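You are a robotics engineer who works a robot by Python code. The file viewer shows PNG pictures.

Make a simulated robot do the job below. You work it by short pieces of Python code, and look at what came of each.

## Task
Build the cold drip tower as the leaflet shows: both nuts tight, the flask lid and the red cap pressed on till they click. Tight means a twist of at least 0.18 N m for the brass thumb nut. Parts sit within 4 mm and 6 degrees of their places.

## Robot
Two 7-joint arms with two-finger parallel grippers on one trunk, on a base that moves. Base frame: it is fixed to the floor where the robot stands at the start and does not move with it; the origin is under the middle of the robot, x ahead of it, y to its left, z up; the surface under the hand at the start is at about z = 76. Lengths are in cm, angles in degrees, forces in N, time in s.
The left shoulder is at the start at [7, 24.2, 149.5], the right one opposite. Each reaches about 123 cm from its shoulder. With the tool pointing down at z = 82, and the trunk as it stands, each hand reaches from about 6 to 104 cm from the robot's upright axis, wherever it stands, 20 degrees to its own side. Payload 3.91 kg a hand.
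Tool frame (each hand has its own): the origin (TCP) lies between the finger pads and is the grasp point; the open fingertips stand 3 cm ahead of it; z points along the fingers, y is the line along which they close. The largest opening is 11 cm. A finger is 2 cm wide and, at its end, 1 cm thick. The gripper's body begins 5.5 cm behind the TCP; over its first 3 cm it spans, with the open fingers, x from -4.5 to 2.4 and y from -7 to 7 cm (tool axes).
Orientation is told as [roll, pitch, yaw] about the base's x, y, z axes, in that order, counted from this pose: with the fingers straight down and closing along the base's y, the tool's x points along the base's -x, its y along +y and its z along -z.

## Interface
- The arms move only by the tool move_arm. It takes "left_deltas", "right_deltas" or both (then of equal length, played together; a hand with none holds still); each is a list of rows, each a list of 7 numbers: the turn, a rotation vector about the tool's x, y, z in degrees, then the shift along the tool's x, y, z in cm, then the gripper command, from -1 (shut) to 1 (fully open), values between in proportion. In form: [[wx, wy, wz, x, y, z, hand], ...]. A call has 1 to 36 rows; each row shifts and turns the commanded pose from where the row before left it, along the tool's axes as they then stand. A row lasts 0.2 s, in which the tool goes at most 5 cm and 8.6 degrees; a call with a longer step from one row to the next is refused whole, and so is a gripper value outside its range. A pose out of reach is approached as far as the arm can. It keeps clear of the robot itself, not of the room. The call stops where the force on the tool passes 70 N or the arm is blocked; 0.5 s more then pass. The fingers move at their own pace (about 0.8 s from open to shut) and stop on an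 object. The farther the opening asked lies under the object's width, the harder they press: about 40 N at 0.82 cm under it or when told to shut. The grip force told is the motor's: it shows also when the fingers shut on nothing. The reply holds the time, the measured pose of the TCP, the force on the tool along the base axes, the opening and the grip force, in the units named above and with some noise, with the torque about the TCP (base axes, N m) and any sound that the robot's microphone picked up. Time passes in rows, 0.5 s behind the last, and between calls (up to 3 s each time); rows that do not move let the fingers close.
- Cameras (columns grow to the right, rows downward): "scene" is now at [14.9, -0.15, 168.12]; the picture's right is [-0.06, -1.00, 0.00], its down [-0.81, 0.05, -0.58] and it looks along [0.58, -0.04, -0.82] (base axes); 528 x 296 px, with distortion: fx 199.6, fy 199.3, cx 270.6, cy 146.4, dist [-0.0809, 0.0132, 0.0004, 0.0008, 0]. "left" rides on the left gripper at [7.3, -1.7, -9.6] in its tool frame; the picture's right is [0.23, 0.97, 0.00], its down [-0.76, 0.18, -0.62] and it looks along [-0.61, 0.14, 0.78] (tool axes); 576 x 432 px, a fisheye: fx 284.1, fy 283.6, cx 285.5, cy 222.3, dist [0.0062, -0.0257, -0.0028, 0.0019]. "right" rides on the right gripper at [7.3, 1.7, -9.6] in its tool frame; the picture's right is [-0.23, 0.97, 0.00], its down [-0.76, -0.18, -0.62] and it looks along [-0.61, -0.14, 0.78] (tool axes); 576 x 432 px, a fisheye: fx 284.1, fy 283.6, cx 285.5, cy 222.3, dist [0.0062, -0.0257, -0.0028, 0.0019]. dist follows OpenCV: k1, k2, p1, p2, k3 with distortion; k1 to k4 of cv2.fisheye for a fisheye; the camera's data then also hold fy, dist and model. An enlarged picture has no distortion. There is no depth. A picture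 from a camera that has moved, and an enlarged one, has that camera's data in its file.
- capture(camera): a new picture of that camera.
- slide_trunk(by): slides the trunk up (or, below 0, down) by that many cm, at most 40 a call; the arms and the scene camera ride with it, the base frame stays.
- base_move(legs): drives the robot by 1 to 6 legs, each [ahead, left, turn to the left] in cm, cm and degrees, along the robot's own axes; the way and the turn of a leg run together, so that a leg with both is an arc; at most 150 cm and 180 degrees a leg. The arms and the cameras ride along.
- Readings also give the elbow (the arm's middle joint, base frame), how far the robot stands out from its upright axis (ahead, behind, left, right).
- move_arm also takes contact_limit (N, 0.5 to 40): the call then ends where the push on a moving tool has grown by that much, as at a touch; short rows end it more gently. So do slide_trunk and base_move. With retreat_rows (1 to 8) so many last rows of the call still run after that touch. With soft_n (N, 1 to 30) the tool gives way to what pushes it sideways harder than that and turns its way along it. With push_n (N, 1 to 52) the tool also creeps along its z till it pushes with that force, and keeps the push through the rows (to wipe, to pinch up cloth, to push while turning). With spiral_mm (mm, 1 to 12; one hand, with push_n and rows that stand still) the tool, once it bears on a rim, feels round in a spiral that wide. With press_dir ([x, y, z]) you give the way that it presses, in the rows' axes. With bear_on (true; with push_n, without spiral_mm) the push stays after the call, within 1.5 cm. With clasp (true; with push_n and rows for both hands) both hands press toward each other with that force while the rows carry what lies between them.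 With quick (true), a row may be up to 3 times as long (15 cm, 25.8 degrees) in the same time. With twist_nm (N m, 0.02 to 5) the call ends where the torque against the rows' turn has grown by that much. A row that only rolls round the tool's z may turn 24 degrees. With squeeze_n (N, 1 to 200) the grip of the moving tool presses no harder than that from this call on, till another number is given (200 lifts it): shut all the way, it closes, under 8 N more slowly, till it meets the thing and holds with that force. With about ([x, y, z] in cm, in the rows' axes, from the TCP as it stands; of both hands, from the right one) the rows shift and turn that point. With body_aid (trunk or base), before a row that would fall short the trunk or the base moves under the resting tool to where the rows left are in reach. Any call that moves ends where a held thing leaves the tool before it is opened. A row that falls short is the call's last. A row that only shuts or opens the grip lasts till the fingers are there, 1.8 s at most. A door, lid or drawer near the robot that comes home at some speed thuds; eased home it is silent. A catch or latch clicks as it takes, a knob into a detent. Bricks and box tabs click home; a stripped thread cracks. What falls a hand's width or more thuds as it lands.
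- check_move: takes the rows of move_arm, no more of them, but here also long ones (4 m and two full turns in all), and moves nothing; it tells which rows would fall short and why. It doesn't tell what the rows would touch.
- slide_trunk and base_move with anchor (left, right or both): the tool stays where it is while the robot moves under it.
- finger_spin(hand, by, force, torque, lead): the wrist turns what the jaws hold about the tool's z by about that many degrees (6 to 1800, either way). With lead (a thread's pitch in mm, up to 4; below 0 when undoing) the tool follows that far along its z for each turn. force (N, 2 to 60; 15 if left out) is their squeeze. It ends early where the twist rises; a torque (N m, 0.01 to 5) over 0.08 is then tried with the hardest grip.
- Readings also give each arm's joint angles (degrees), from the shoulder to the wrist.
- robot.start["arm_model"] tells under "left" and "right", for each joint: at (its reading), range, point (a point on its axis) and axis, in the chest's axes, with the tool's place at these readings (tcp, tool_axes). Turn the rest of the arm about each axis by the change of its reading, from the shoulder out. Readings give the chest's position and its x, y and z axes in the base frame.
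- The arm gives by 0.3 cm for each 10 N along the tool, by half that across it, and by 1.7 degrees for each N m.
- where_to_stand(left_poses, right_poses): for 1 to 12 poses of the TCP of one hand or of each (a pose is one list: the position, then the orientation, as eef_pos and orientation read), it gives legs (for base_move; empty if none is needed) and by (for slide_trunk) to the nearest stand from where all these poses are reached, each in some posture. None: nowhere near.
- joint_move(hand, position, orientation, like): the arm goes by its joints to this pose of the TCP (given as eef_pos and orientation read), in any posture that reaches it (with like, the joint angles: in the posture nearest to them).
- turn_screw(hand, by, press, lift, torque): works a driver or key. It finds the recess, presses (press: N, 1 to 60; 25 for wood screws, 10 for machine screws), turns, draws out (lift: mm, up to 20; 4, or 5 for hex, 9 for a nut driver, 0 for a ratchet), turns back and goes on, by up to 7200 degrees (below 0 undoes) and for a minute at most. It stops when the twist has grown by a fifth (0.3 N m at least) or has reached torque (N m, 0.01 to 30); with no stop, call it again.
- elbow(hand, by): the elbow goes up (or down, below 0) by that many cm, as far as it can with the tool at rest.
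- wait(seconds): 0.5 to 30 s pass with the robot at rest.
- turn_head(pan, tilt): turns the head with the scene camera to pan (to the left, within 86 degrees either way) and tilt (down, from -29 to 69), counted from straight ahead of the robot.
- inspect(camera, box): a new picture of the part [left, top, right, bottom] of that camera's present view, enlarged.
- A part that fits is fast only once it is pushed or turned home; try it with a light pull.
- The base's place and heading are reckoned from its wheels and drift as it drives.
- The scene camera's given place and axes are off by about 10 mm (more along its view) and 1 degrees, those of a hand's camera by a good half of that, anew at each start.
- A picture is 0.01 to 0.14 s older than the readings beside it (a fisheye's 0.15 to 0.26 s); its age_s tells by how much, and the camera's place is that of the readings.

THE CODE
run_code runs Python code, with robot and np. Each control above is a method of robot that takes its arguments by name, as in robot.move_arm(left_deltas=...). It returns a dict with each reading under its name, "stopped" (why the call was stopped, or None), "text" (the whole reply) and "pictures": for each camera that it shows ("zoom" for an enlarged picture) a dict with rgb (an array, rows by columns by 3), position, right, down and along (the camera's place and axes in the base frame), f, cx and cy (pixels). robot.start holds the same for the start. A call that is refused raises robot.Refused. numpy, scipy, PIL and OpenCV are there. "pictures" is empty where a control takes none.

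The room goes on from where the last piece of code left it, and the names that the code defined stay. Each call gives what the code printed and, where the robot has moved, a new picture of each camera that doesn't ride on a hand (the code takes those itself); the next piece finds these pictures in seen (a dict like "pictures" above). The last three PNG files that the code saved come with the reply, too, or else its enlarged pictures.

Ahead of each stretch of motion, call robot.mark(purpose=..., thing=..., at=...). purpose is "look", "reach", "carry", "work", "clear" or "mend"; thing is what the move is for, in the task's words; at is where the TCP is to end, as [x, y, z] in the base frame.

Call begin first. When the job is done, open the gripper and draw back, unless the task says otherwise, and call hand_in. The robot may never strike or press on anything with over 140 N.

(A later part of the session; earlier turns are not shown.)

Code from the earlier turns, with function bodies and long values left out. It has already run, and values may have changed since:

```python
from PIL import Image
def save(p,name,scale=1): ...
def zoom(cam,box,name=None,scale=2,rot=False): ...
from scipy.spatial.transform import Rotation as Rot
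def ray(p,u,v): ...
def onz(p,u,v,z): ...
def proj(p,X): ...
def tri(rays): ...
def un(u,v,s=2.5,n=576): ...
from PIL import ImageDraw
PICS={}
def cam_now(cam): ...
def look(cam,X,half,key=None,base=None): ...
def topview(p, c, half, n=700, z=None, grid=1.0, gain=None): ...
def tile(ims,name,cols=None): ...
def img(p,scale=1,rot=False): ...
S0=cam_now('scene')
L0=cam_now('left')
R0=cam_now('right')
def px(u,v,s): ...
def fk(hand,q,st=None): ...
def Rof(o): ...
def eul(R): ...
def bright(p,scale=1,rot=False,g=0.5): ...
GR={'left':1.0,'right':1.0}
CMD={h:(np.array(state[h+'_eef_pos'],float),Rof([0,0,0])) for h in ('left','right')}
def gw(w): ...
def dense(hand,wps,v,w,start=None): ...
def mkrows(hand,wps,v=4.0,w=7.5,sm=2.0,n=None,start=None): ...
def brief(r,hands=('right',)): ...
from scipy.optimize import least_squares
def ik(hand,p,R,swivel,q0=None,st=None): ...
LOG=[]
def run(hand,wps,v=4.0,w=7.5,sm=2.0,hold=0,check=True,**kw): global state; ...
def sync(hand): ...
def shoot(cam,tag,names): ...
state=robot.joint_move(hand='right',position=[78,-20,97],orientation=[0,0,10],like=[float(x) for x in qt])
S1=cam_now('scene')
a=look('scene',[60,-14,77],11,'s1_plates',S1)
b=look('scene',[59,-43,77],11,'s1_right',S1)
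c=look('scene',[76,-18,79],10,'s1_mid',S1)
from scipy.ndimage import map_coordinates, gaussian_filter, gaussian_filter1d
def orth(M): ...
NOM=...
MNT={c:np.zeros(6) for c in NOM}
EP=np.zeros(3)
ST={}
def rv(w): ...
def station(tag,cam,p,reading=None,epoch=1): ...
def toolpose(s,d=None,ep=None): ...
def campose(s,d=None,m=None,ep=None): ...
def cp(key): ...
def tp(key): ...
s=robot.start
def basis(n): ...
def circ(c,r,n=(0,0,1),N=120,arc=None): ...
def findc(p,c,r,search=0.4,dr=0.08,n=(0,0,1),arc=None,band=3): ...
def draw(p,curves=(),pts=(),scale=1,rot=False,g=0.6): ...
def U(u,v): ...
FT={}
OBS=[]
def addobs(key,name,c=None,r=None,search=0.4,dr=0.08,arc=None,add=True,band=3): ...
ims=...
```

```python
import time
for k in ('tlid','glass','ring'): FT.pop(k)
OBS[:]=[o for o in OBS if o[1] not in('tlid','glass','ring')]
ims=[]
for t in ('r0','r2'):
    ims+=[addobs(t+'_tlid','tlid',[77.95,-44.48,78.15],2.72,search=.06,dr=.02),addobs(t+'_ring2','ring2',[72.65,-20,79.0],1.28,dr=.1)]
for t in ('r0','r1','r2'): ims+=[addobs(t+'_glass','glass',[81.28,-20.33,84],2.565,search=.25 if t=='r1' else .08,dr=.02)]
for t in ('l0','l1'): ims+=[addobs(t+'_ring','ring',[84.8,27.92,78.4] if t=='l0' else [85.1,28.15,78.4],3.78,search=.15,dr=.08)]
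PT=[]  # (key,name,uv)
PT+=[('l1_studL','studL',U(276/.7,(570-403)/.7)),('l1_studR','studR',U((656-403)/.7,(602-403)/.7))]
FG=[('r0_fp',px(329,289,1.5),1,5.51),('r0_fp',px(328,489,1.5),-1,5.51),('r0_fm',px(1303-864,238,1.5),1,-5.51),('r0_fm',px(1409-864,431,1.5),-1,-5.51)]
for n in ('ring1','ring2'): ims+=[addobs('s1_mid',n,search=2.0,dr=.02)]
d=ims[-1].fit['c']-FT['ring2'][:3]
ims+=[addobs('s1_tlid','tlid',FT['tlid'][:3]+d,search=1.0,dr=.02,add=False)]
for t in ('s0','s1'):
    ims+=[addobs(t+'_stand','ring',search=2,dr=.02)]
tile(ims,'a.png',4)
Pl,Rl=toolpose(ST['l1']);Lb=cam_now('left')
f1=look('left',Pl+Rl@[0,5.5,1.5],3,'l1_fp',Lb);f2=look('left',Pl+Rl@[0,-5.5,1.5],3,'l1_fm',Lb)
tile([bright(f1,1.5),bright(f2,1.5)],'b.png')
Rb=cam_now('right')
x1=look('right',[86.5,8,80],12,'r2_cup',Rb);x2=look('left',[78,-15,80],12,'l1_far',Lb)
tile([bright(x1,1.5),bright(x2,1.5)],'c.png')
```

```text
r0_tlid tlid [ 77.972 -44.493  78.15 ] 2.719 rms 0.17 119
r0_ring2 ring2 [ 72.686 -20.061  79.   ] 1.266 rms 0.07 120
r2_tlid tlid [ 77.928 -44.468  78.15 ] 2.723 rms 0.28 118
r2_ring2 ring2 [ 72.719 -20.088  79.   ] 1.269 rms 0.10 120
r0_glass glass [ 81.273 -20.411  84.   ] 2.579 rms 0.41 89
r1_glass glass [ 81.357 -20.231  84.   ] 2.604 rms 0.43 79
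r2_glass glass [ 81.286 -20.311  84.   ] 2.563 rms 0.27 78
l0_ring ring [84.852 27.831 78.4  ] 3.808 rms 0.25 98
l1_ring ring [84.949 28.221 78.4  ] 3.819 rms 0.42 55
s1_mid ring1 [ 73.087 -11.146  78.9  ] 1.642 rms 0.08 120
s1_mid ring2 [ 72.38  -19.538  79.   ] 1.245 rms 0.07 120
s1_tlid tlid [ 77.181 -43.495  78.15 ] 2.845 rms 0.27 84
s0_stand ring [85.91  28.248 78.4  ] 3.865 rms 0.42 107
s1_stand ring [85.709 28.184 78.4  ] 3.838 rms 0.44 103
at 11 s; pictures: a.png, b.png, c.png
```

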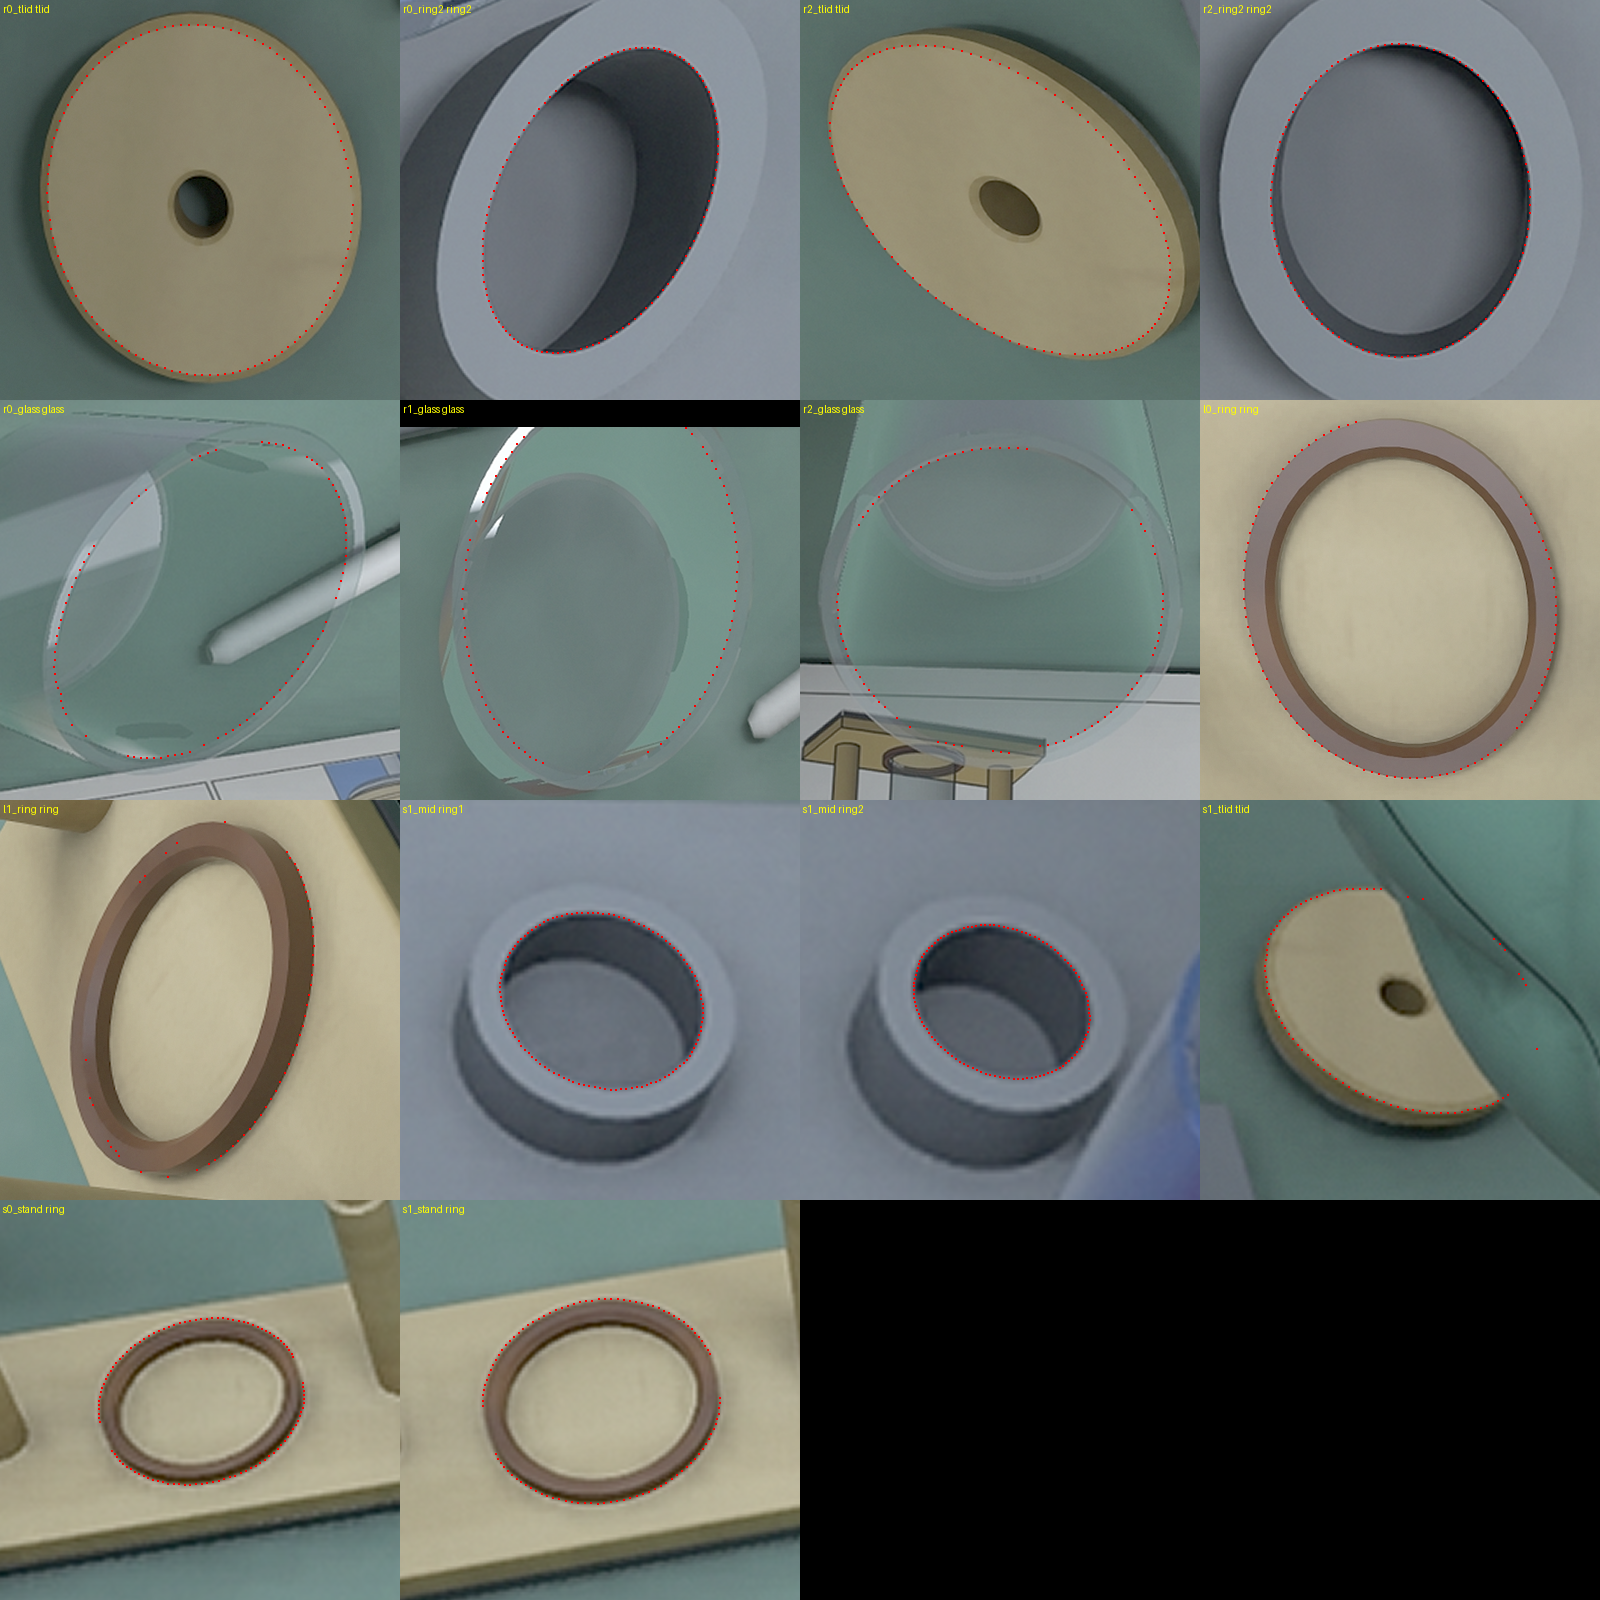

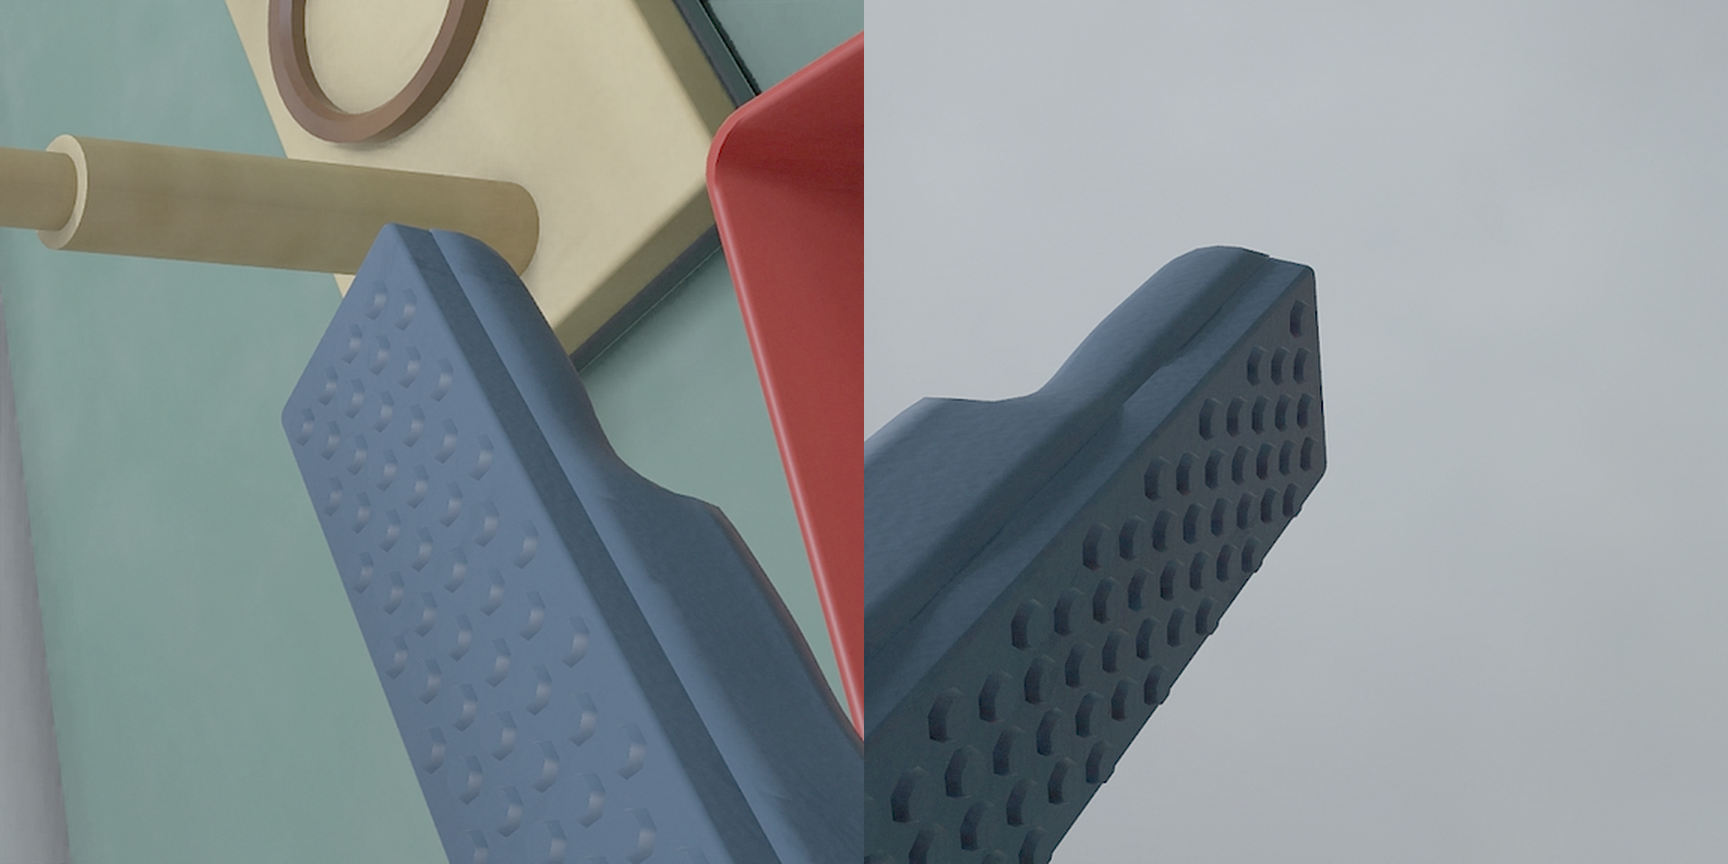

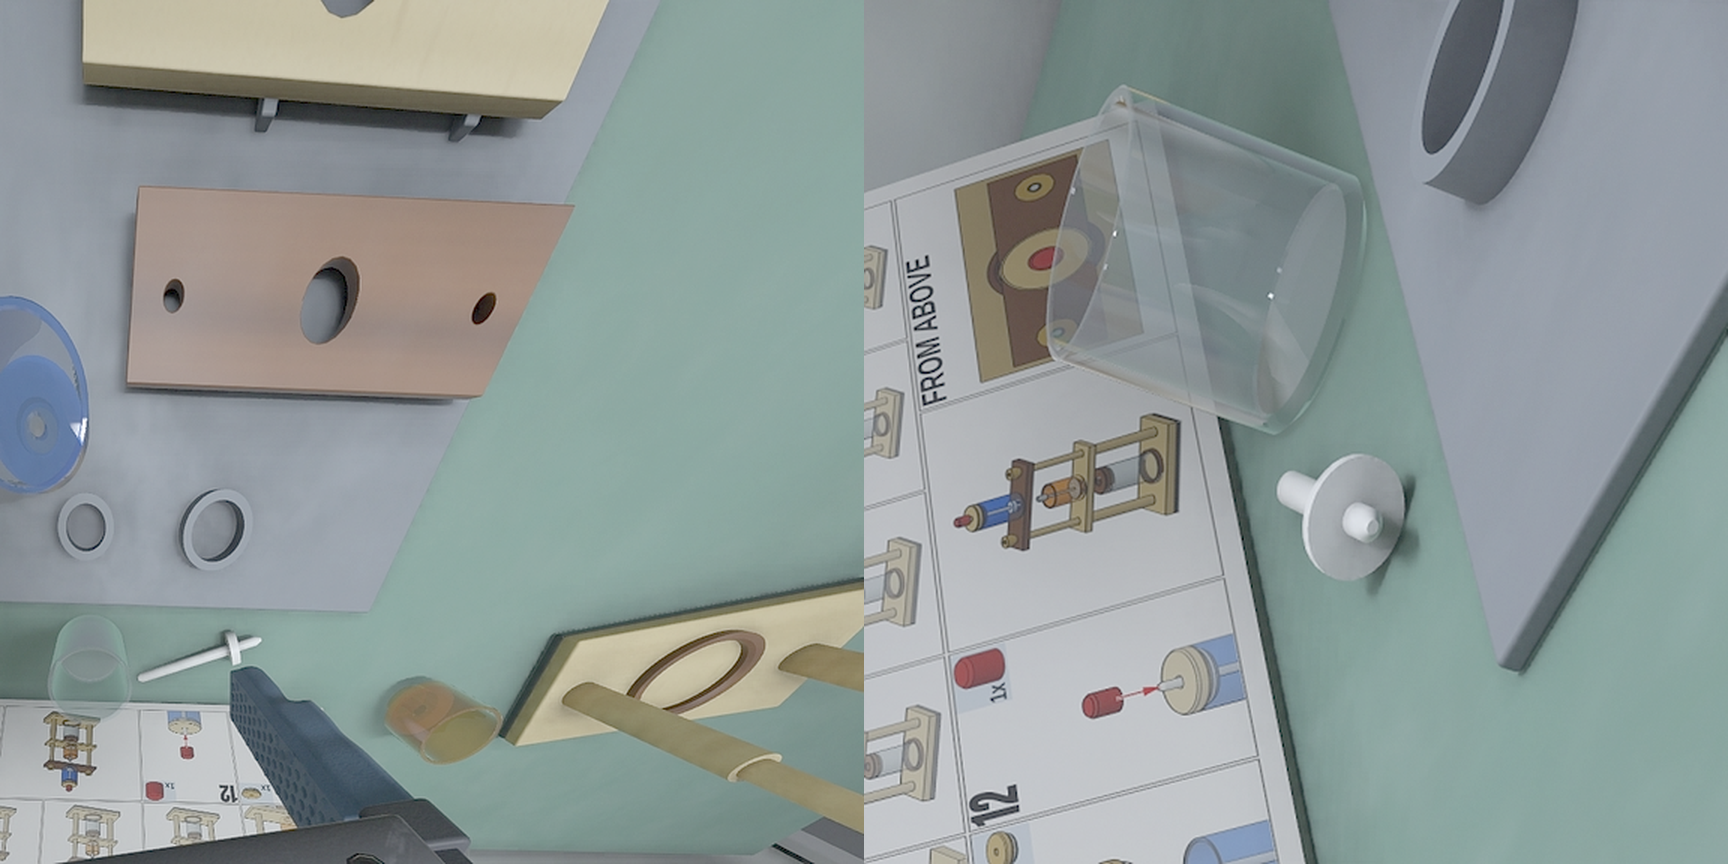

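```python
OBS[:]=[o for o in OBS if not(o[1]=='ring' and o[0]!='l0_ring') and o[0]!='r1_glass']
FG+=[('l1_fp',px(387,220,1.5),1,5.52),('l1_fp',px(280,416,1.5),-1,5.52),('l1_fm',px(1315-864,264,1.5),1,-5.52),('l1_fm',px(1327-864,471,1.5),-1,-5.52)]
PT+=[('s0_stand','studL',px(455,131,2.5)),('s0_stand','studR',px(768,84,2.5))]
ims=[addobs('r2_cup','midR',search=.8,dr=.02),addobs('l1_far','ring1',search=2,dr=.02)]
for n in ('midL','midR'):
    for t in ('s0','s1'): ims+=[addobs(t+'_stand',n,FT[n][:3]+[.9,.4,0],search=.7,dr=.02,band=2)]
c0=tri([ray(cp('r2_cup'),*px(329,300,1.5)),ray(cp('s1_plates'),*px(418,211,2.5))]);print(c0)
for n,uv,sv,r in (('tpC',(329,300),(418,211),1.3),('tpR',(174,295),(676,216),.5),('tpL',(484,308),(160,204),.5)):
    ims+=[addobs('r2_cup',n,onz(cp('r2_cup'),*px(*uv,1.5),79),r,search=.15,dr=.1,band=2),addobs('s1_plates',n,onz(cp('s1_plates'),*px(*sv,2.5),79),r,search=.15,dr=.1,band=2)]
tile(ims,'a.png',4)
FING=np.array([1,.03,3.])
def cons(F):
    o=[]
    for s in 'LR': o+=list((F['stud'+s][:2]-F['mid'+s][:2])/.01)
    o+=[(F['studL'][2]-F['studR'][2])/.01,(F['midL'][2]-F['midR'][2])/.01,(F['midL'][3]-F['midR'][3])/.005]
    o+=list((F['ring'][:2]-(F['midL'][:2]+F['midR'][:2])/2)/.02)
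    return o
def BA(verbose=True):
    global EP,FING
    tags=sorted({o[0].split('_')[0] for o in OBS+PT});names=sorted({o[1] for o in OBS+PT});cams=list(NOM)
    x0=np.r_[EP,FING,np.concatenate([MNT[c] for c in cams]),np.concatenate([ST[t]['d'] for t in tags]),np.concatenate([FT[n] for n in names])]
    def dirs(k,uv):
        p=PICS[k];uv=np.atleast_2d(uv);return np.c_[(uv[:,0]-p['cx'])/p['f'],(uv[:,1]-p['cy'])/p['f'],np.ones(len(uv))]
    O=[(k.split('_')[0],n,dirs(k,uv),PICS[k]['f']) for k,n,uv in OBS];Pp=[(k.split('_')[0],n,dirs(k,uv)[0],PICS[k]['f']) for k,n,uv in PT]
    def unp(x):
        i=6;M={c:x[i+6*j:i+6*j+6] for j,c in enumerate(cams)};i+=18
        D={t:x[i+6*j:i+6*j+6] for j,t in enumerate(tags)};i+=6*len(tags)
        return x[:3],x[3:6],M,D,{n:x[i+4*j:i+4*j+4] for j,n in enumerate(names)}
    def f(x,rep=False):
        ep,fg,M,D,F=unp(x);CP={t:campose(ST[t],D[t],M[ST[t]['cam']],ep) for t in tags};o=[]
        for t,n,d,ff in O:
            C,R=CP[t];w=d@R.T;s=(F[n][2]-C[2])/w[:,2];e=C[:2]+w[:,:2]*s[:,None]-F[n][:2];rr=np.linalg.norm(e,axis=1);e/=rr[:,None]
            gv=np.c_[e,-(e*w[:,:2]).sum(1)/w[:,2]]@R[:,:2]*s[:,None]/ff
            res=(rr-F[n][3])/np.linalg.norm(gv,axis=1);o.append(res/1.0)
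            if rep and res.std()+abs(res.mean())>.7: print('  ',t,n,'res',round(float(np.sqrt((res**2).mean())),2))
        for t,n,d,ff in Pp:
            C,R=CP[t];c=R.T@(F[n][:3]-C);res=(c[:2]/c[2]-d[:2])*ff;o.append(res/1.5)
            if rep and abs(res).max()>2: print('  ',t,n,'pt',res)
        for k,uv,sx,y in FG:
            cam=ST[k.split('_')[0]]['cam'];m=M[cam];c=(rv(m[3:])@NOM[cam][1]).T@(np.array([sx*fg[0],y+np.sign(y)*fg[1],fg[2]])-NOM[cam][0]-m[:3])
            res=(c[:2]/c[2]-dirs(k,uv)[0,:2])*PICS[k]['f'];o.append(res/1.5)
            if rep and abs(res).max()>2: print('  ',k,res)
        o+=[ep/.5,(fg-[1,.03,3])/[.05,.03,.05],cons(F)]
        for c in cams: o.append(M[c]/(np.r_[[1.]*3,[1.]*3] if c=='scene' else np.r_[[.4]*3,[.5]*3]))
        for t in tags: o.append(D[t]/(np.r_[[.15]*3,[.2]*3] if ST[t]['cam']=='scene' else np.r_[[.06]*3,[.1]*3]))
        for n in names: o.append((F[n]-FT[n])/5)
        return np.concatenate(o)
    s=least_squares(f,x0,loss='soft_l1',f_scale=2,max_nfev=8,x_scale='jac');f(s.x,verbose)
    sd=unp(np.sqrt(np.diag(np.linalg.inv(s.jac.T@s.jac))))
    EP,FING,M,D,F=unp(s.x);MNT.update(M);FT.update(F)
    for t in tags: ST[t]['d']=D[t]
    if verbose:
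        print('cost',s.cost,'EP',EP,'FING',FING)
        for c in cams: print(c,M[c],sd[2][c])
        for t in tags: print(t,D[t])
        for n in names: print(n,F[n],sd[4][n])
t0=time.time();BA();print(time.time()-t0)
```

```text
r2_cup midR [86.687 20.866 88.7  ] 1.097 rms 0.19 75
l1_far ring1 [ 72.447 -10.511  78.9  ] 1.636 rms 0.13 85
s0_stand midL [84.553 35.47  88.7  ] 1.122 rms 0.21 74
s1_stand midL [84.358 35.437 88.7  ] 1.096 rms 0.19 82
s0_stand midR [86.559 20.575 88.7  ] 0.992 rms 0.33 62
s1_stand midR [86.538 20.642 88.7  ] 1.092 rms 0.18 81
(array([64.326, -7.658, 78.622]), [0.13723921033577183, 0.13723921033575737])
r2_cup tpC [64.405 -7.877 79.   ] 1.316 rms 0.17 117
s1_plates tpC [64.264 -7.461 79.   ] 1.288 rms 0.13 120
r2_cup tpR [ 63.784 -15.345  79.   ] 0.502 rms 0.17 120
s1_plates tpR [ 63.614 -14.861  79.   ] 0.457 rms 0.07 120
r2_cup tpL [65.023 -0.38  79.   ] 0.481 rms 0.06 120
s1_plates tpL [64.949 -0.064 79.   ] 0.46 rms 0.06 120
   r2 ring1 res 0.74
   l1 midL res 0.65
   l1 midR res 7.83
   r2 tlid res 0.96
   r2 ring2 res 1.3
   r0 glass res 0.79
   r2 glass res 1.88
   s1 ring1 res 0.8
   r2 midR res 3.46
   l1 ring1 res 13.08
   s1 midL res 3.42
   s0 midR res 1.52
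   s1 midR res 2.41
   s1 tpC res 1.14
   s1 tpL res 1.34
   l1 studL pt [4.65  0.324]
   l1 studR pt [-3.269 11.718]
   s0 studL pt [-2.076 -3.484]
   s0 studR pt [ 1.999 -3.156]
   r0_fp [7.589 0.894]
   r0_fp [6.313 2.884]
   r0_fm [19.929 -0.583]
   r0_fm [20.438 -0.448]
   l1_fp [14.309 -8.304]
   l1_fp [ 14.67  -10.739]
   l1_fm [67.309  5.402]
   l1_fm [61.222 -0.016]
cost 1148.4826866514927 EP [ 0.001  0.    -0.   ] FING [1.005 0.058 2.98 ]
right [ 0.002  0.001  0.005  0.001  0.002 -0.008] [0.081 0.069 0.114 0.118 0.2   0.132]
left [ 0.     0.002  0.001  0.003  0.002 -0.027] [0.082 0.107 0.126 0.118 0.158 0.156]
scene [ 0.06   0.007 -0.148 -0.003  0.031 -0.452] [0.449 0.738 0.257 0.424 0.266 0.196]
l0 [ 0.002 -0.     0.001  0.001 -0.009 -0.014]
l1 [-0.316 -0.074 -0.005 -0.123  0.086 -0.293]
r0 [ 0.001  0.    -0.001 -0.    -0.002 -0.008]
r2 [-0.007 -0.004 -0.009 -0.013  0.019  0.055]
s0 [-0.151 -0.001 -0.082 -0.012  0.067  0.038]
s1 [-0.005 -0.07   0.072 -0.075 -0.003  0.011]
glass [ 81.282 -20.378  83.982   2.573] [0.103 0.093 0.124 0.01 ]
midL [83.628 35.356 88.722  1.124] [0.129 0.085 0.099 0.005]
midR [86.098 20.285 88.702  1.121] [0.11  0.093 0.101 0.005]
ring [84.854 27.83  78.402  3.808] [0.118 0.087 0.228 0.024]
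ring1 [ 73.372 -11.689  78.88    1.658] [0.102 0.082 0.116 0.005]
ring2 [ 72.691 -20.073  79.004   1.266] [0.108 0.088 0.127 0.005]
ring3 [ 72.577 -27.563  79.098   0.408] [0.116 0.098 0.132 0.003]
studL [ 83.72   35.293 101.451   0.309] [0.134 0.093 0.108 0.003]
studR [ 86.154  20.227 101.451   0.303] [0.113 0.094 0.108 0.004]
tlid [ 77.966 -44.492  78.136   2.72 ] [0.144 0.132 0.141 0.009]
tpC [64.391 -7.873 78.971  1.311] [0.108 0.084 0.127 0.013]
tpL [65.01  -0.404 79.003  0.472] [0.106 0.084 0.123 0.012]
tpR [ 63.787 -15.379  79.083   0.487] [0.112 0.087 0.132 0.011]
0.5587103366851807
at 11 s; pictures: a.png
```

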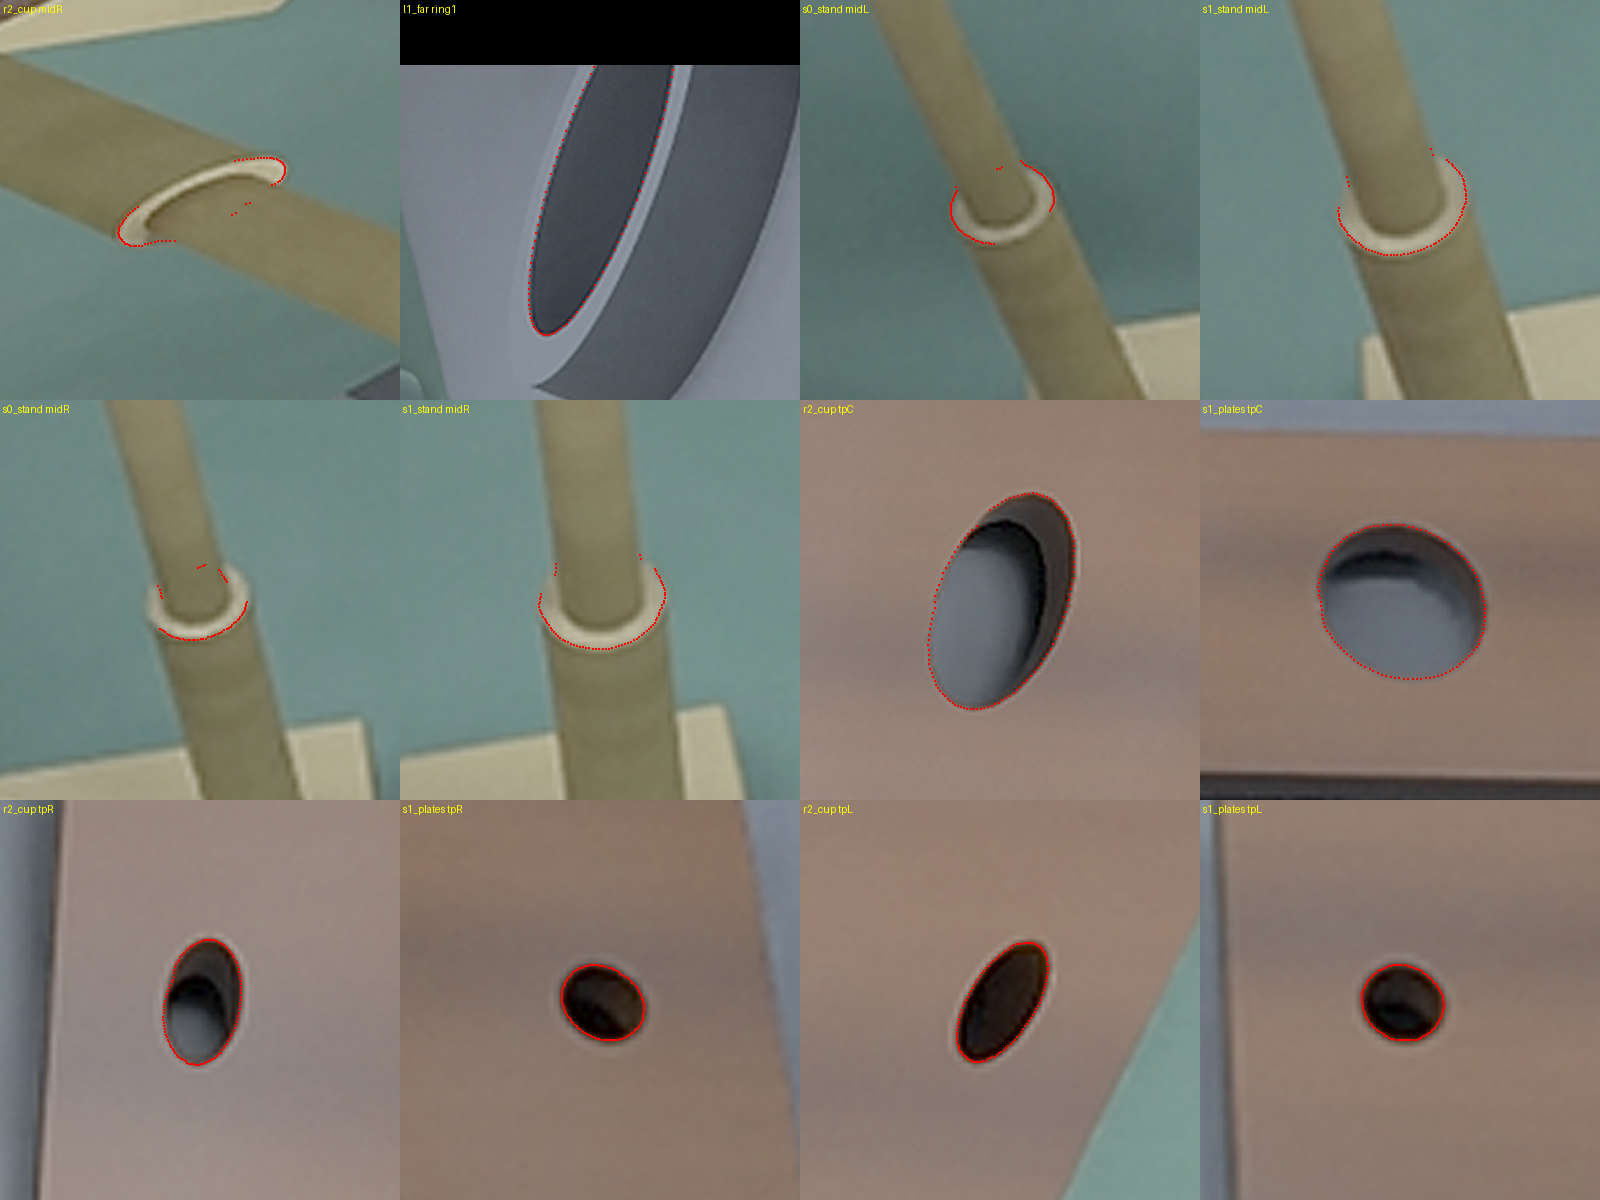

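```python
import scipy.optimize, types
def GN(f,x0,it=5):
    x=x0.copy()
    for k in range(it):
        r=f(x);J=np.stack([(f(x+1e-4*e)-r)/1e-4 for e in np.eye(len(x))],1)
        w=np.ones(len(r)) if k<2 else (1+(r/2)**2)**-.25
        dx=np.linalg.lstsq(J*w[:,None],-r*w,rcond=None)[0];x=x+dx
    return types.SimpleNamespace(x=x,jac=J*w[:,None],cost=float((f(x)**2).sum()/2))
def least_squares(f,x0,**kw):
    return GN(f,x0) if kw.get('max_nfev')==8 else scipy.optimize.least_squares(f,x0,**kw)
OBS[:]=[o for o in OBS if (o[0],o[1])!=('s0_stand','midR')]
cons0=cons
def cons(F):
    o=cons0(F)
    o+=[(F['tpL'][2]-F['tpC'][2])/.02,(F['tpR'][2]-F['tpC'][2])/.02,(np.linalg.norm(F['tpL'][:2]-F['tpR'][:2])-np.linalg.norm(F['midL'][:2]-F['midR'][:2]))/.02]
    return o
BA();print(np.linalg.norm(FT['midL'][:2]-FT['midR'][:2]))
```

```text
l1 ring1 res 1.45
cost 45.35580173900089 EP [ 0.117 -0.003 -0.114] FING [0.977 0.049 2.983]
right [-0.155  0.105  0.203 -0.053  0.006 -0.171] [0.052 0.035 0.071 0.101 0.171 0.085]
left [-0.215  0.66   0.822  0.379 -0.369  0.058] [0.041 0.028 0.066 0.08  0.09  0.084]
scene [-0.281 -0.112 -0.292 -0.112  0.115 -0.661] [0.364 0.649 0.21  0.381 0.227 0.196]
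l0 [ 0.004 -0.026  0.065  0.006  0.007 -0.047]
l1 [ 0.024  0.014 -0.007 -0.073  0.024  0.044]
r0 [-0.002  0.023  0.023 -0.012  0.014  0.031]
r2 [-0.027 -0.012 -0.103 -0.034 -0.02   0.082]
s0 [-0.007  0.015  0.014 -0.01   0.021  0.051]
s1 [ 0.006 -0.008 -0.007 -0.005 -0.013 -0.033]
glass [ 81.536 -20.155  83.385   2.603] [0.077 0.061 0.082 0.007]
midL [84.096 35.553 88.528  1.101] [0.082 0.065 0.067 0.003]
midR [86.481 20.755 88.529  1.102] [0.078 0.066 0.068 0.003]
ring [85.283 28.142 78.802  3.696] [0.081 0.066 0.146 0.015]
ring1 [ 73.499 -11.492  78.428   1.67 ] [0.078 0.057 0.074 0.004]
ring2 [ 72.831 -19.96   78.639   1.271] [0.08  0.06  0.08  0.004]
ring3 [ 72.734 -27.468  78.64    0.411] [0.084 0.064 0.084 0.003]
studL [ 84.098  35.553 101.025   0.301] [0.083 0.066 0.063 0.003]
studR [ 86.478  20.755 101.022   0.298] [0.078 0.066 0.064 0.004]
tlid [ 78.2   -44.509  77.613   2.742] [0.099 0.083 0.096 0.007]
tpC [64.469 -7.798 78.742  1.306] [0.081 0.062 0.086 0.011]
tpL [65.057 -0.32  78.746  0.474] [0.081 0.06  0.086 0.011]
tpR [ 63.886 -15.262  78.744   0.487] [0.083 0.063 0.088 0.011]
14.988592256106747
at 11 s; pictures: none, as the robot has not moved
```

```python
def grip(hand,g,n=1,**kw):
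    global state
    r=robot.move_arm(**{hand+'_deltas':[[0,0,0,0,0,0,g]]*n},**kw);state=r;GR[hand]=g;LOG.append(r['text']);brief(r,(hand,));return r
def snap(tag,cam='right',**views):
    b=cam_now(cam);b['cam']=cam;PICS[tag+'_full']=b
    station(tag,cam,b,(state[cam+'_eef_pos'],state[cam+'_orientation']) if cam!='scene' else None)
    if cam!='scene': print(tag,'pose-cmd',ST[tag]['P']-CMD[cam][0],Rot.from_matrix(ST[tag]['R']@CMD[cam][1].T).as_rotvec(degrees=True))
    return [look(cam,X,h,tag+'_'+k,cp(tag+'_full')) for k,(X,h) in views.items()]
G=FT['glass'][:2]
robot.mark(purpose='reach',thing='flask',at=[*map(float,G),83])
run('right',[([*G,90],None,gw(8.5)),([*G,83],None,None,2.5)])
o=snap('r3',glass=([*G,83.4],4.5),ring2=(FT['ring2'][:3],2.5),ring1=(FT['ring1'][:3],2.5),ring3=(FT['ring3'][:3],2.5))
ims=[addobs('r3_'+k,k,search=.3,dr=.03) for k in ('glass','ring1','ring2','ring3')]
tile(ims,'a.png',4)
if np.linalg.norm(ims[0].fit['c'][:2]-ST['r3']['P'][:2])<.25: grip('right',-1,squeeze_n=20)
o=snap('r4',glass=([*G,83.4],4.5))
tile([img(PICS['r4_full'],1.33,True),img(o[0],1,True)],'b.png')
```

```text
t 12.7 stopped: None
  right [81.52, -20.08, 82.99] [0.0, 0.3, 9.9] F [0.6, -0.6, 0.2] M [0.06, 0.0, 0.01] w 8.48 0.0 q [14.7, 30.0, -23.5, 89.1, 32.9, -91.3, 9.7] elb [33.14, -35.13, 104.28]
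  > right joints allow a turn about the tool's z of: [180.0, -200.0]
r3 pose-cmd [0.061 0.056 0.022] [-0.06   0.211 -0.037]
r3_glass glass [ 81.228 -19.938  83.385] 2.607 rms 0.40 68
r3_ring1 ring1 [ 73.504 -11.649  78.428] 1.603 rms 0.12 120
r3_ring2 ring2 [ 72.859 -19.765  78.639] 1.219 rms 0.14 87
r3_ring3 ring3 [ 72.754 -27.383  78.64 ] 0.455 rms 0.39 35
r4 pose-cmd [0.061 0.056 0.022] [-0.06   0.211 -0.037]
at 13 s; pictures: scene, a.png, b.png
```

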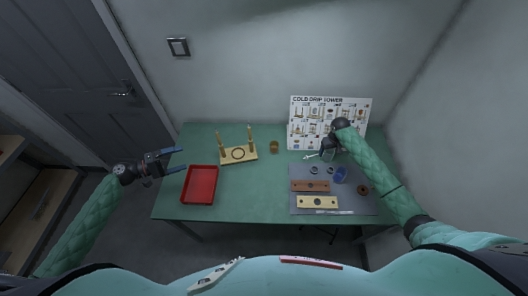

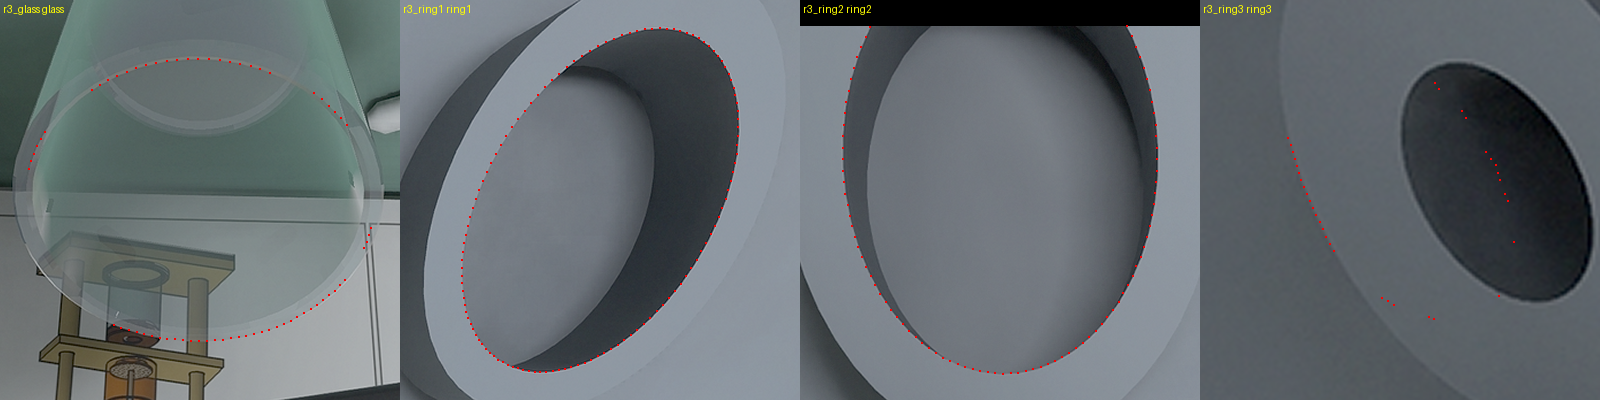

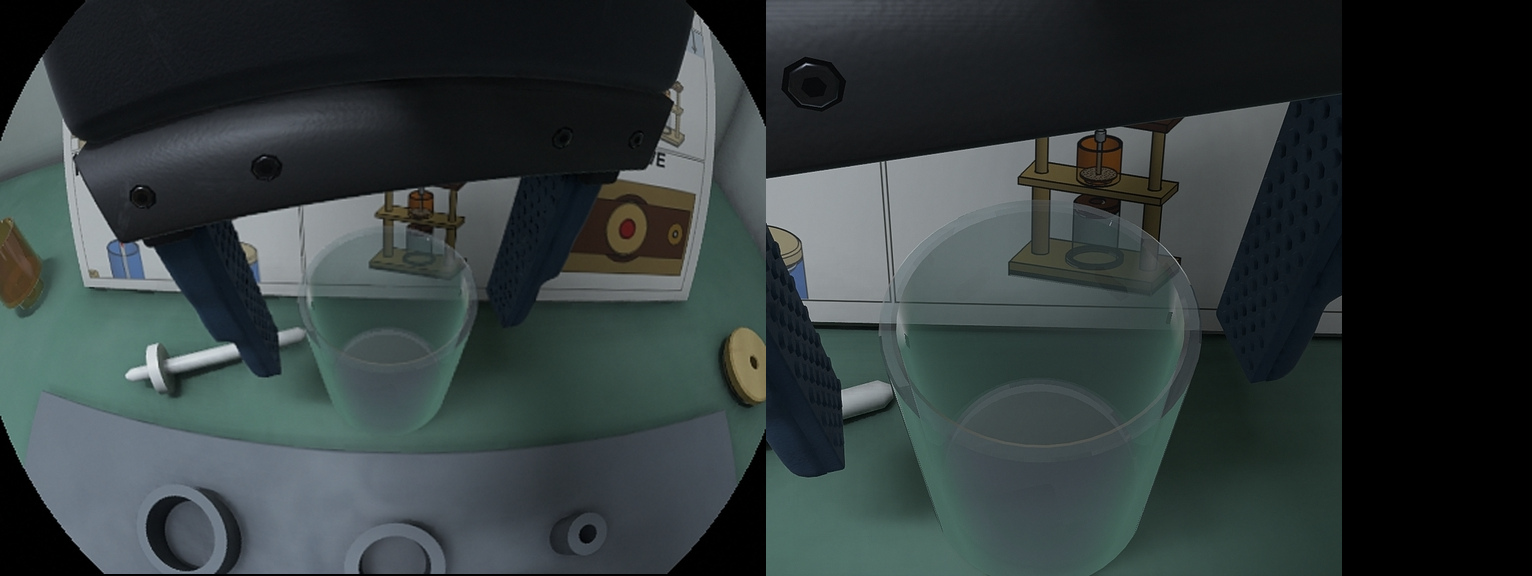

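```python
OBS[:]=[o for o in OBS if not o[0].startswith('r3')]
o=snap('r3',glass=([*G,83.4],4.5),ring2=(FT['ring2'][:3],2.5),ring1=(FT['ring1'][:3],2.5),ring3=(FT['ring3'][:3],2.5))
print(robot.capture(camera='right')['text'],robot.capture(camera='right')['taken'],o[0]['age_s'])
ims=[addobs('r3_'+k,k,search=.5,dr=.03) for k in ('glass','ring1','ring2','ring3')]
tile(ims,'a.png',4)
```

```text
r3 pose-cmd [0.061 0.056 0.022] [-0.06   0.211 -0.037]
taken  0.222
r3_glass glass [ 81.185 -20.057  83.385] 2.604 rms 0.44 64
r3_ring1 ring1 [ 73.504 -11.649  78.428] 1.603 rms 0.12 120
r3_ring2 ring2 [ 72.859 -19.765  78.639] 1.219 rms 0.14 87
r3_ring3 ring3 [ 72.766 -26.951  78.64 ] 0.396 rms 0.05 120
at 13 s; pictures: a.png
```

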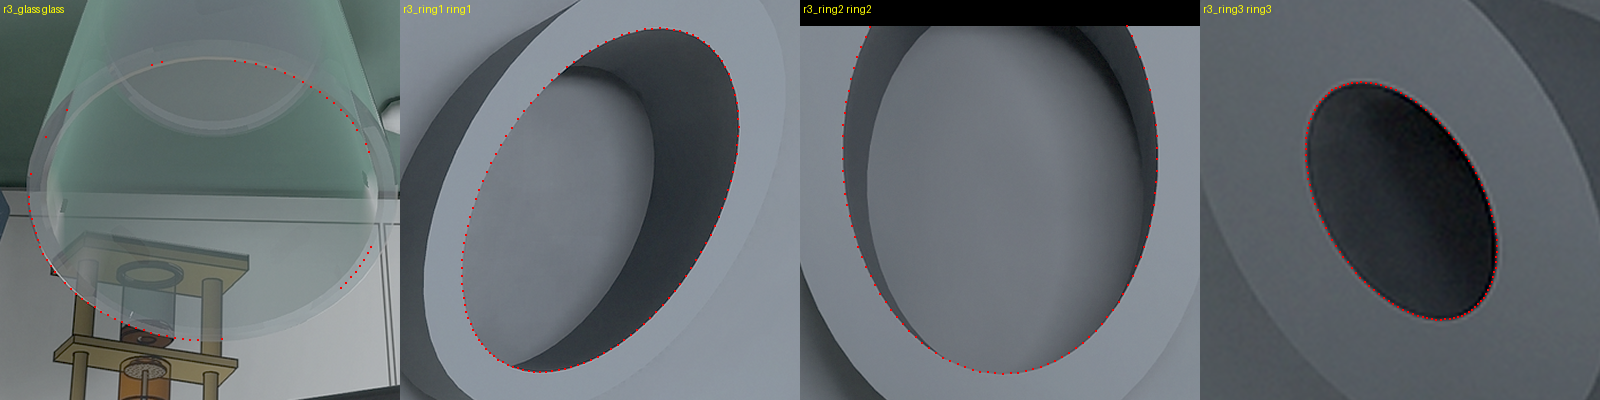

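```python
def rest(s=0.5,hands=('right',)):
    global state
    state=robot.wait(seconds=s);brief(state,hands);return state
rest()
o=snap('r3',glass=([*G,83.4],4.5),ring2=(FT['ring2'][:3],2.5),ring1=(FT['ring1'][:3],2.5),ring3=(FT['ring3'][:3],2.5))
ims=[addobs('r3_'+k,k,search=.5,dr=.03) for k in ('glass','ring1','ring2','ring3')]
tile(ims,'a.png',4)
```

```text
t 13.2 stopped: None
  right [81.49, -20.1, 83.04] [-0.1, 0.2, 10.0] F [-0.8, 0.2, 0.1] M [0.03, 0.0, -0.02] w 8.48 0.1 q [14.6, 30.0, -23.5, 89.1, 32.9, -91.3, 9.7] elb [33.14, -35.13, 104.28]
r3 pose-cmd [0.034 0.029 0.07 ] [-0.111  0.132  0.015]
r3_glass glass [ 81.467 -20.003  83.385] 2.587 rms 0.23 106
r3_ring1 ring1 [ 73.468 -11.384  78.428] 1.665 rms 0.11 120
r3_ring2 ring2 [ 72.807 -19.815  78.639] 1.267 rms 0.13 83
r3_ring3 ring3 [ 72.716 -27.284  78.64 ] 0.412 rms 0.05 120
at 13 s; pictures: scene, a.png
```

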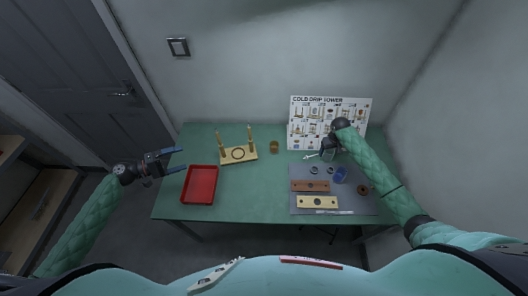

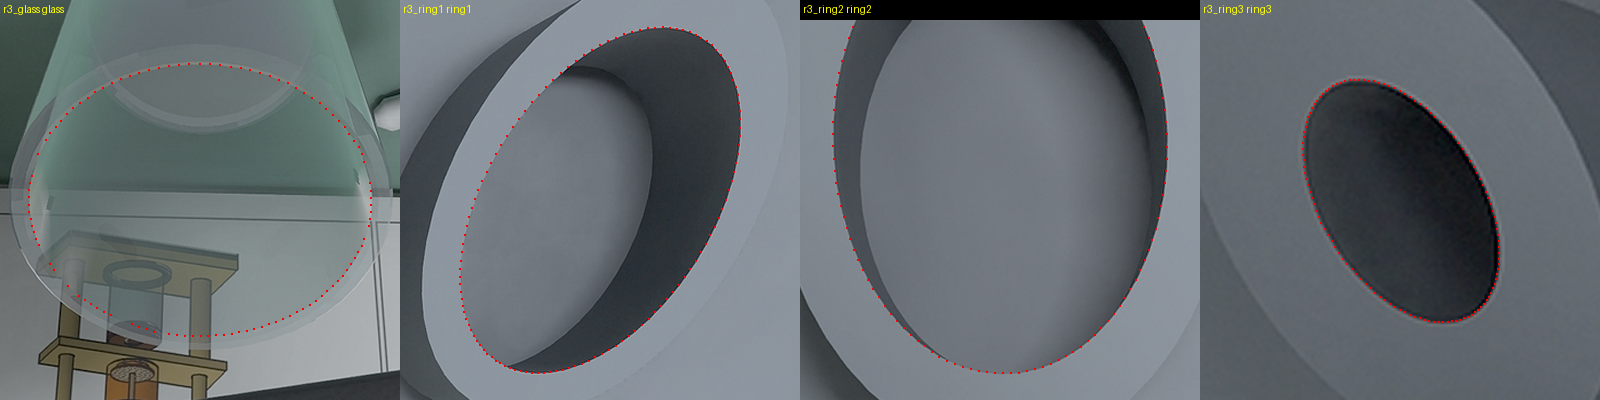

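```python
def absorb(t):
    s=ST[t];s['P'],s['R']=toolpose(s);s['d']=np.zeros(6)
for i in range(4): BA(False);absorb('r2')
BA()
grip('right',-1,squeeze_n=20)
C=FT['ring'][:2].copy();u_=FT['midL'][:2]-FT['midR'][:2];SY=np.degrees(np.arctan2(u_[1],u_[0]))-90;print(C,SY)
nrm=np.array([np.cos(np.radians(SY)),np.sin(np.radians(SY))])
robot.mark(purpose='carry',thing='flask',at=[*map(float,C),85])
YT=SY+64
run('right',[([*G,92],),([75,8,93],[0,0,50]),([*(C-11*nrm),90],[0,0,YT])],sm=3,hold=2)
o=snap('r4',glass=([*CMD['right'][0][:2],90.4],4.5),ring=(FT['ring'][:3],5),midL=(FT['midL'][:3],2.5))
ol=snap('l2','left',g=([79,27,95],16))
os_=snap('s2','scene',g=([79,27,95],12))
tile([img(PICS['r4_full'],1.33,True),img(o[0],1,True)],'a.png');bright(ol[0],2,g=.7).rotate(-90).save('b.png');bright(os_[0],2.5,g=.7).save('c.png')
```

```text
cost 27.25410071076508 EP [ 0.049  0.04  -0.098] FING [0.98  0.063 2.963]
right [-0.123  0.101  0.156 -0.09  -0.059 -0.169] [0.047 0.032 0.067 0.089 0.135 0.077]
left [-0.201  0.667  0.77   0.39  -0.343  0.102] [0.04  0.027 0.063 0.078 0.08  0.078]
scene [-0.225 -0.071 -0.245 -0.108  0.06  -0.653] [0.359 0.642 0.207 0.377 0.225 0.193]
l0 [ 0.    -0.037  0.03   0.019 -0.02  -0.063]
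l1 [ 0.001  0.03  -0.012 -0.072  0.031  0.011]
r0 [ 0.001  0.036 -0.008 -0.036 -0.004  0.063]
r2 [-0.005  0.005 -0.    -0.004 -0.009 -0.001]
r3 [ 0.003 -0.035 -0.011 -0.001  0.005  0.022]
s0 [-0.002  0.011  0.016 -0.02   0.006  0.037]
s1 [ 0.001 -0.005 -0.01   0.006  0.001 -0.017]
glass [ 81.491 -20.042  83.372   2.604] [0.06  0.043 0.072 0.006]
midL [83.998 35.608 88.56   1.1  ] [0.074 0.057 0.062 0.003]
midR [86.369 20.819 88.559  1.101] [0.067 0.056 0.062 0.003]
ring [85.178 28.201 78.84   3.694] [0.072 0.057 0.14  0.015]
ring1 [ 73.447 -11.387  78.417   1.671] [0.059 0.042 0.067 0.003]
ring2 [ 72.786 -19.853  78.608   1.272] [0.059 0.043 0.072 0.003]
ring3 [ 72.695 -27.365  78.591   0.413] [0.062 0.046 0.076 0.002]
studL [ 84.     35.608 101.047   0.301] [0.075 0.059 0.061 0.003]
studR [ 86.366  20.818 101.043   0.298] [0.068 0.056 0.061 0.004]
tlid [ 78.185 -44.428  77.559   2.747] [0.073 0.064 0.087 0.006]
tpC [64.42  -7.706 78.732  1.305] [0.063 0.05  0.078 0.011]
tpL [65.003 -0.233 78.737  0.474] [0.065 0.05  0.078 0.011]
tpR [ 63.842 -15.165  78.733   0.486] [0.063 0.049 0.08  0.011]
t 15.0 stopped: None
  right [81.55, -20.26, 83.01] [0.0, 0.0, 10.0] F [-0.7, -0.3, 0.7] M [0.0, 0.0, 0.01] w 5.66 19.7 q [14.6, 30.0, -23.4, 89.2, 32.9, -91.1, 9.6] elb [33.01, -35.17, 104.24]
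  > right joints allow a turn about the tool's z of: [180.0, -200.0]
[85.178 28.201] 9.109688632400022
t 19.1 stopped: None
  right [74.2, 26.55, 90.06] [0.0, 0.2, 73.0] F [-0.4, -0.1, -0.9] M [-0.02, -0.02, 0.01] w 5.66 20.5 q [29.0, 9.3, -57.0, 92.8, 29.3, -100.6, -15.0] elb [45.77, -14.92, 103.37]
  > right joints allow a turn about the tool's z of: [100.0, -180.0]
r4 pose-cmd [-0.112  0.108  0.064] [-0.167  0.075 -0.067]
l2 pose-cmd [-0.095 -0.118  0.005] [-0.039 -0.061 -0.068]
at 19 s; pictures: scene, a.png, b.png, c.png
```

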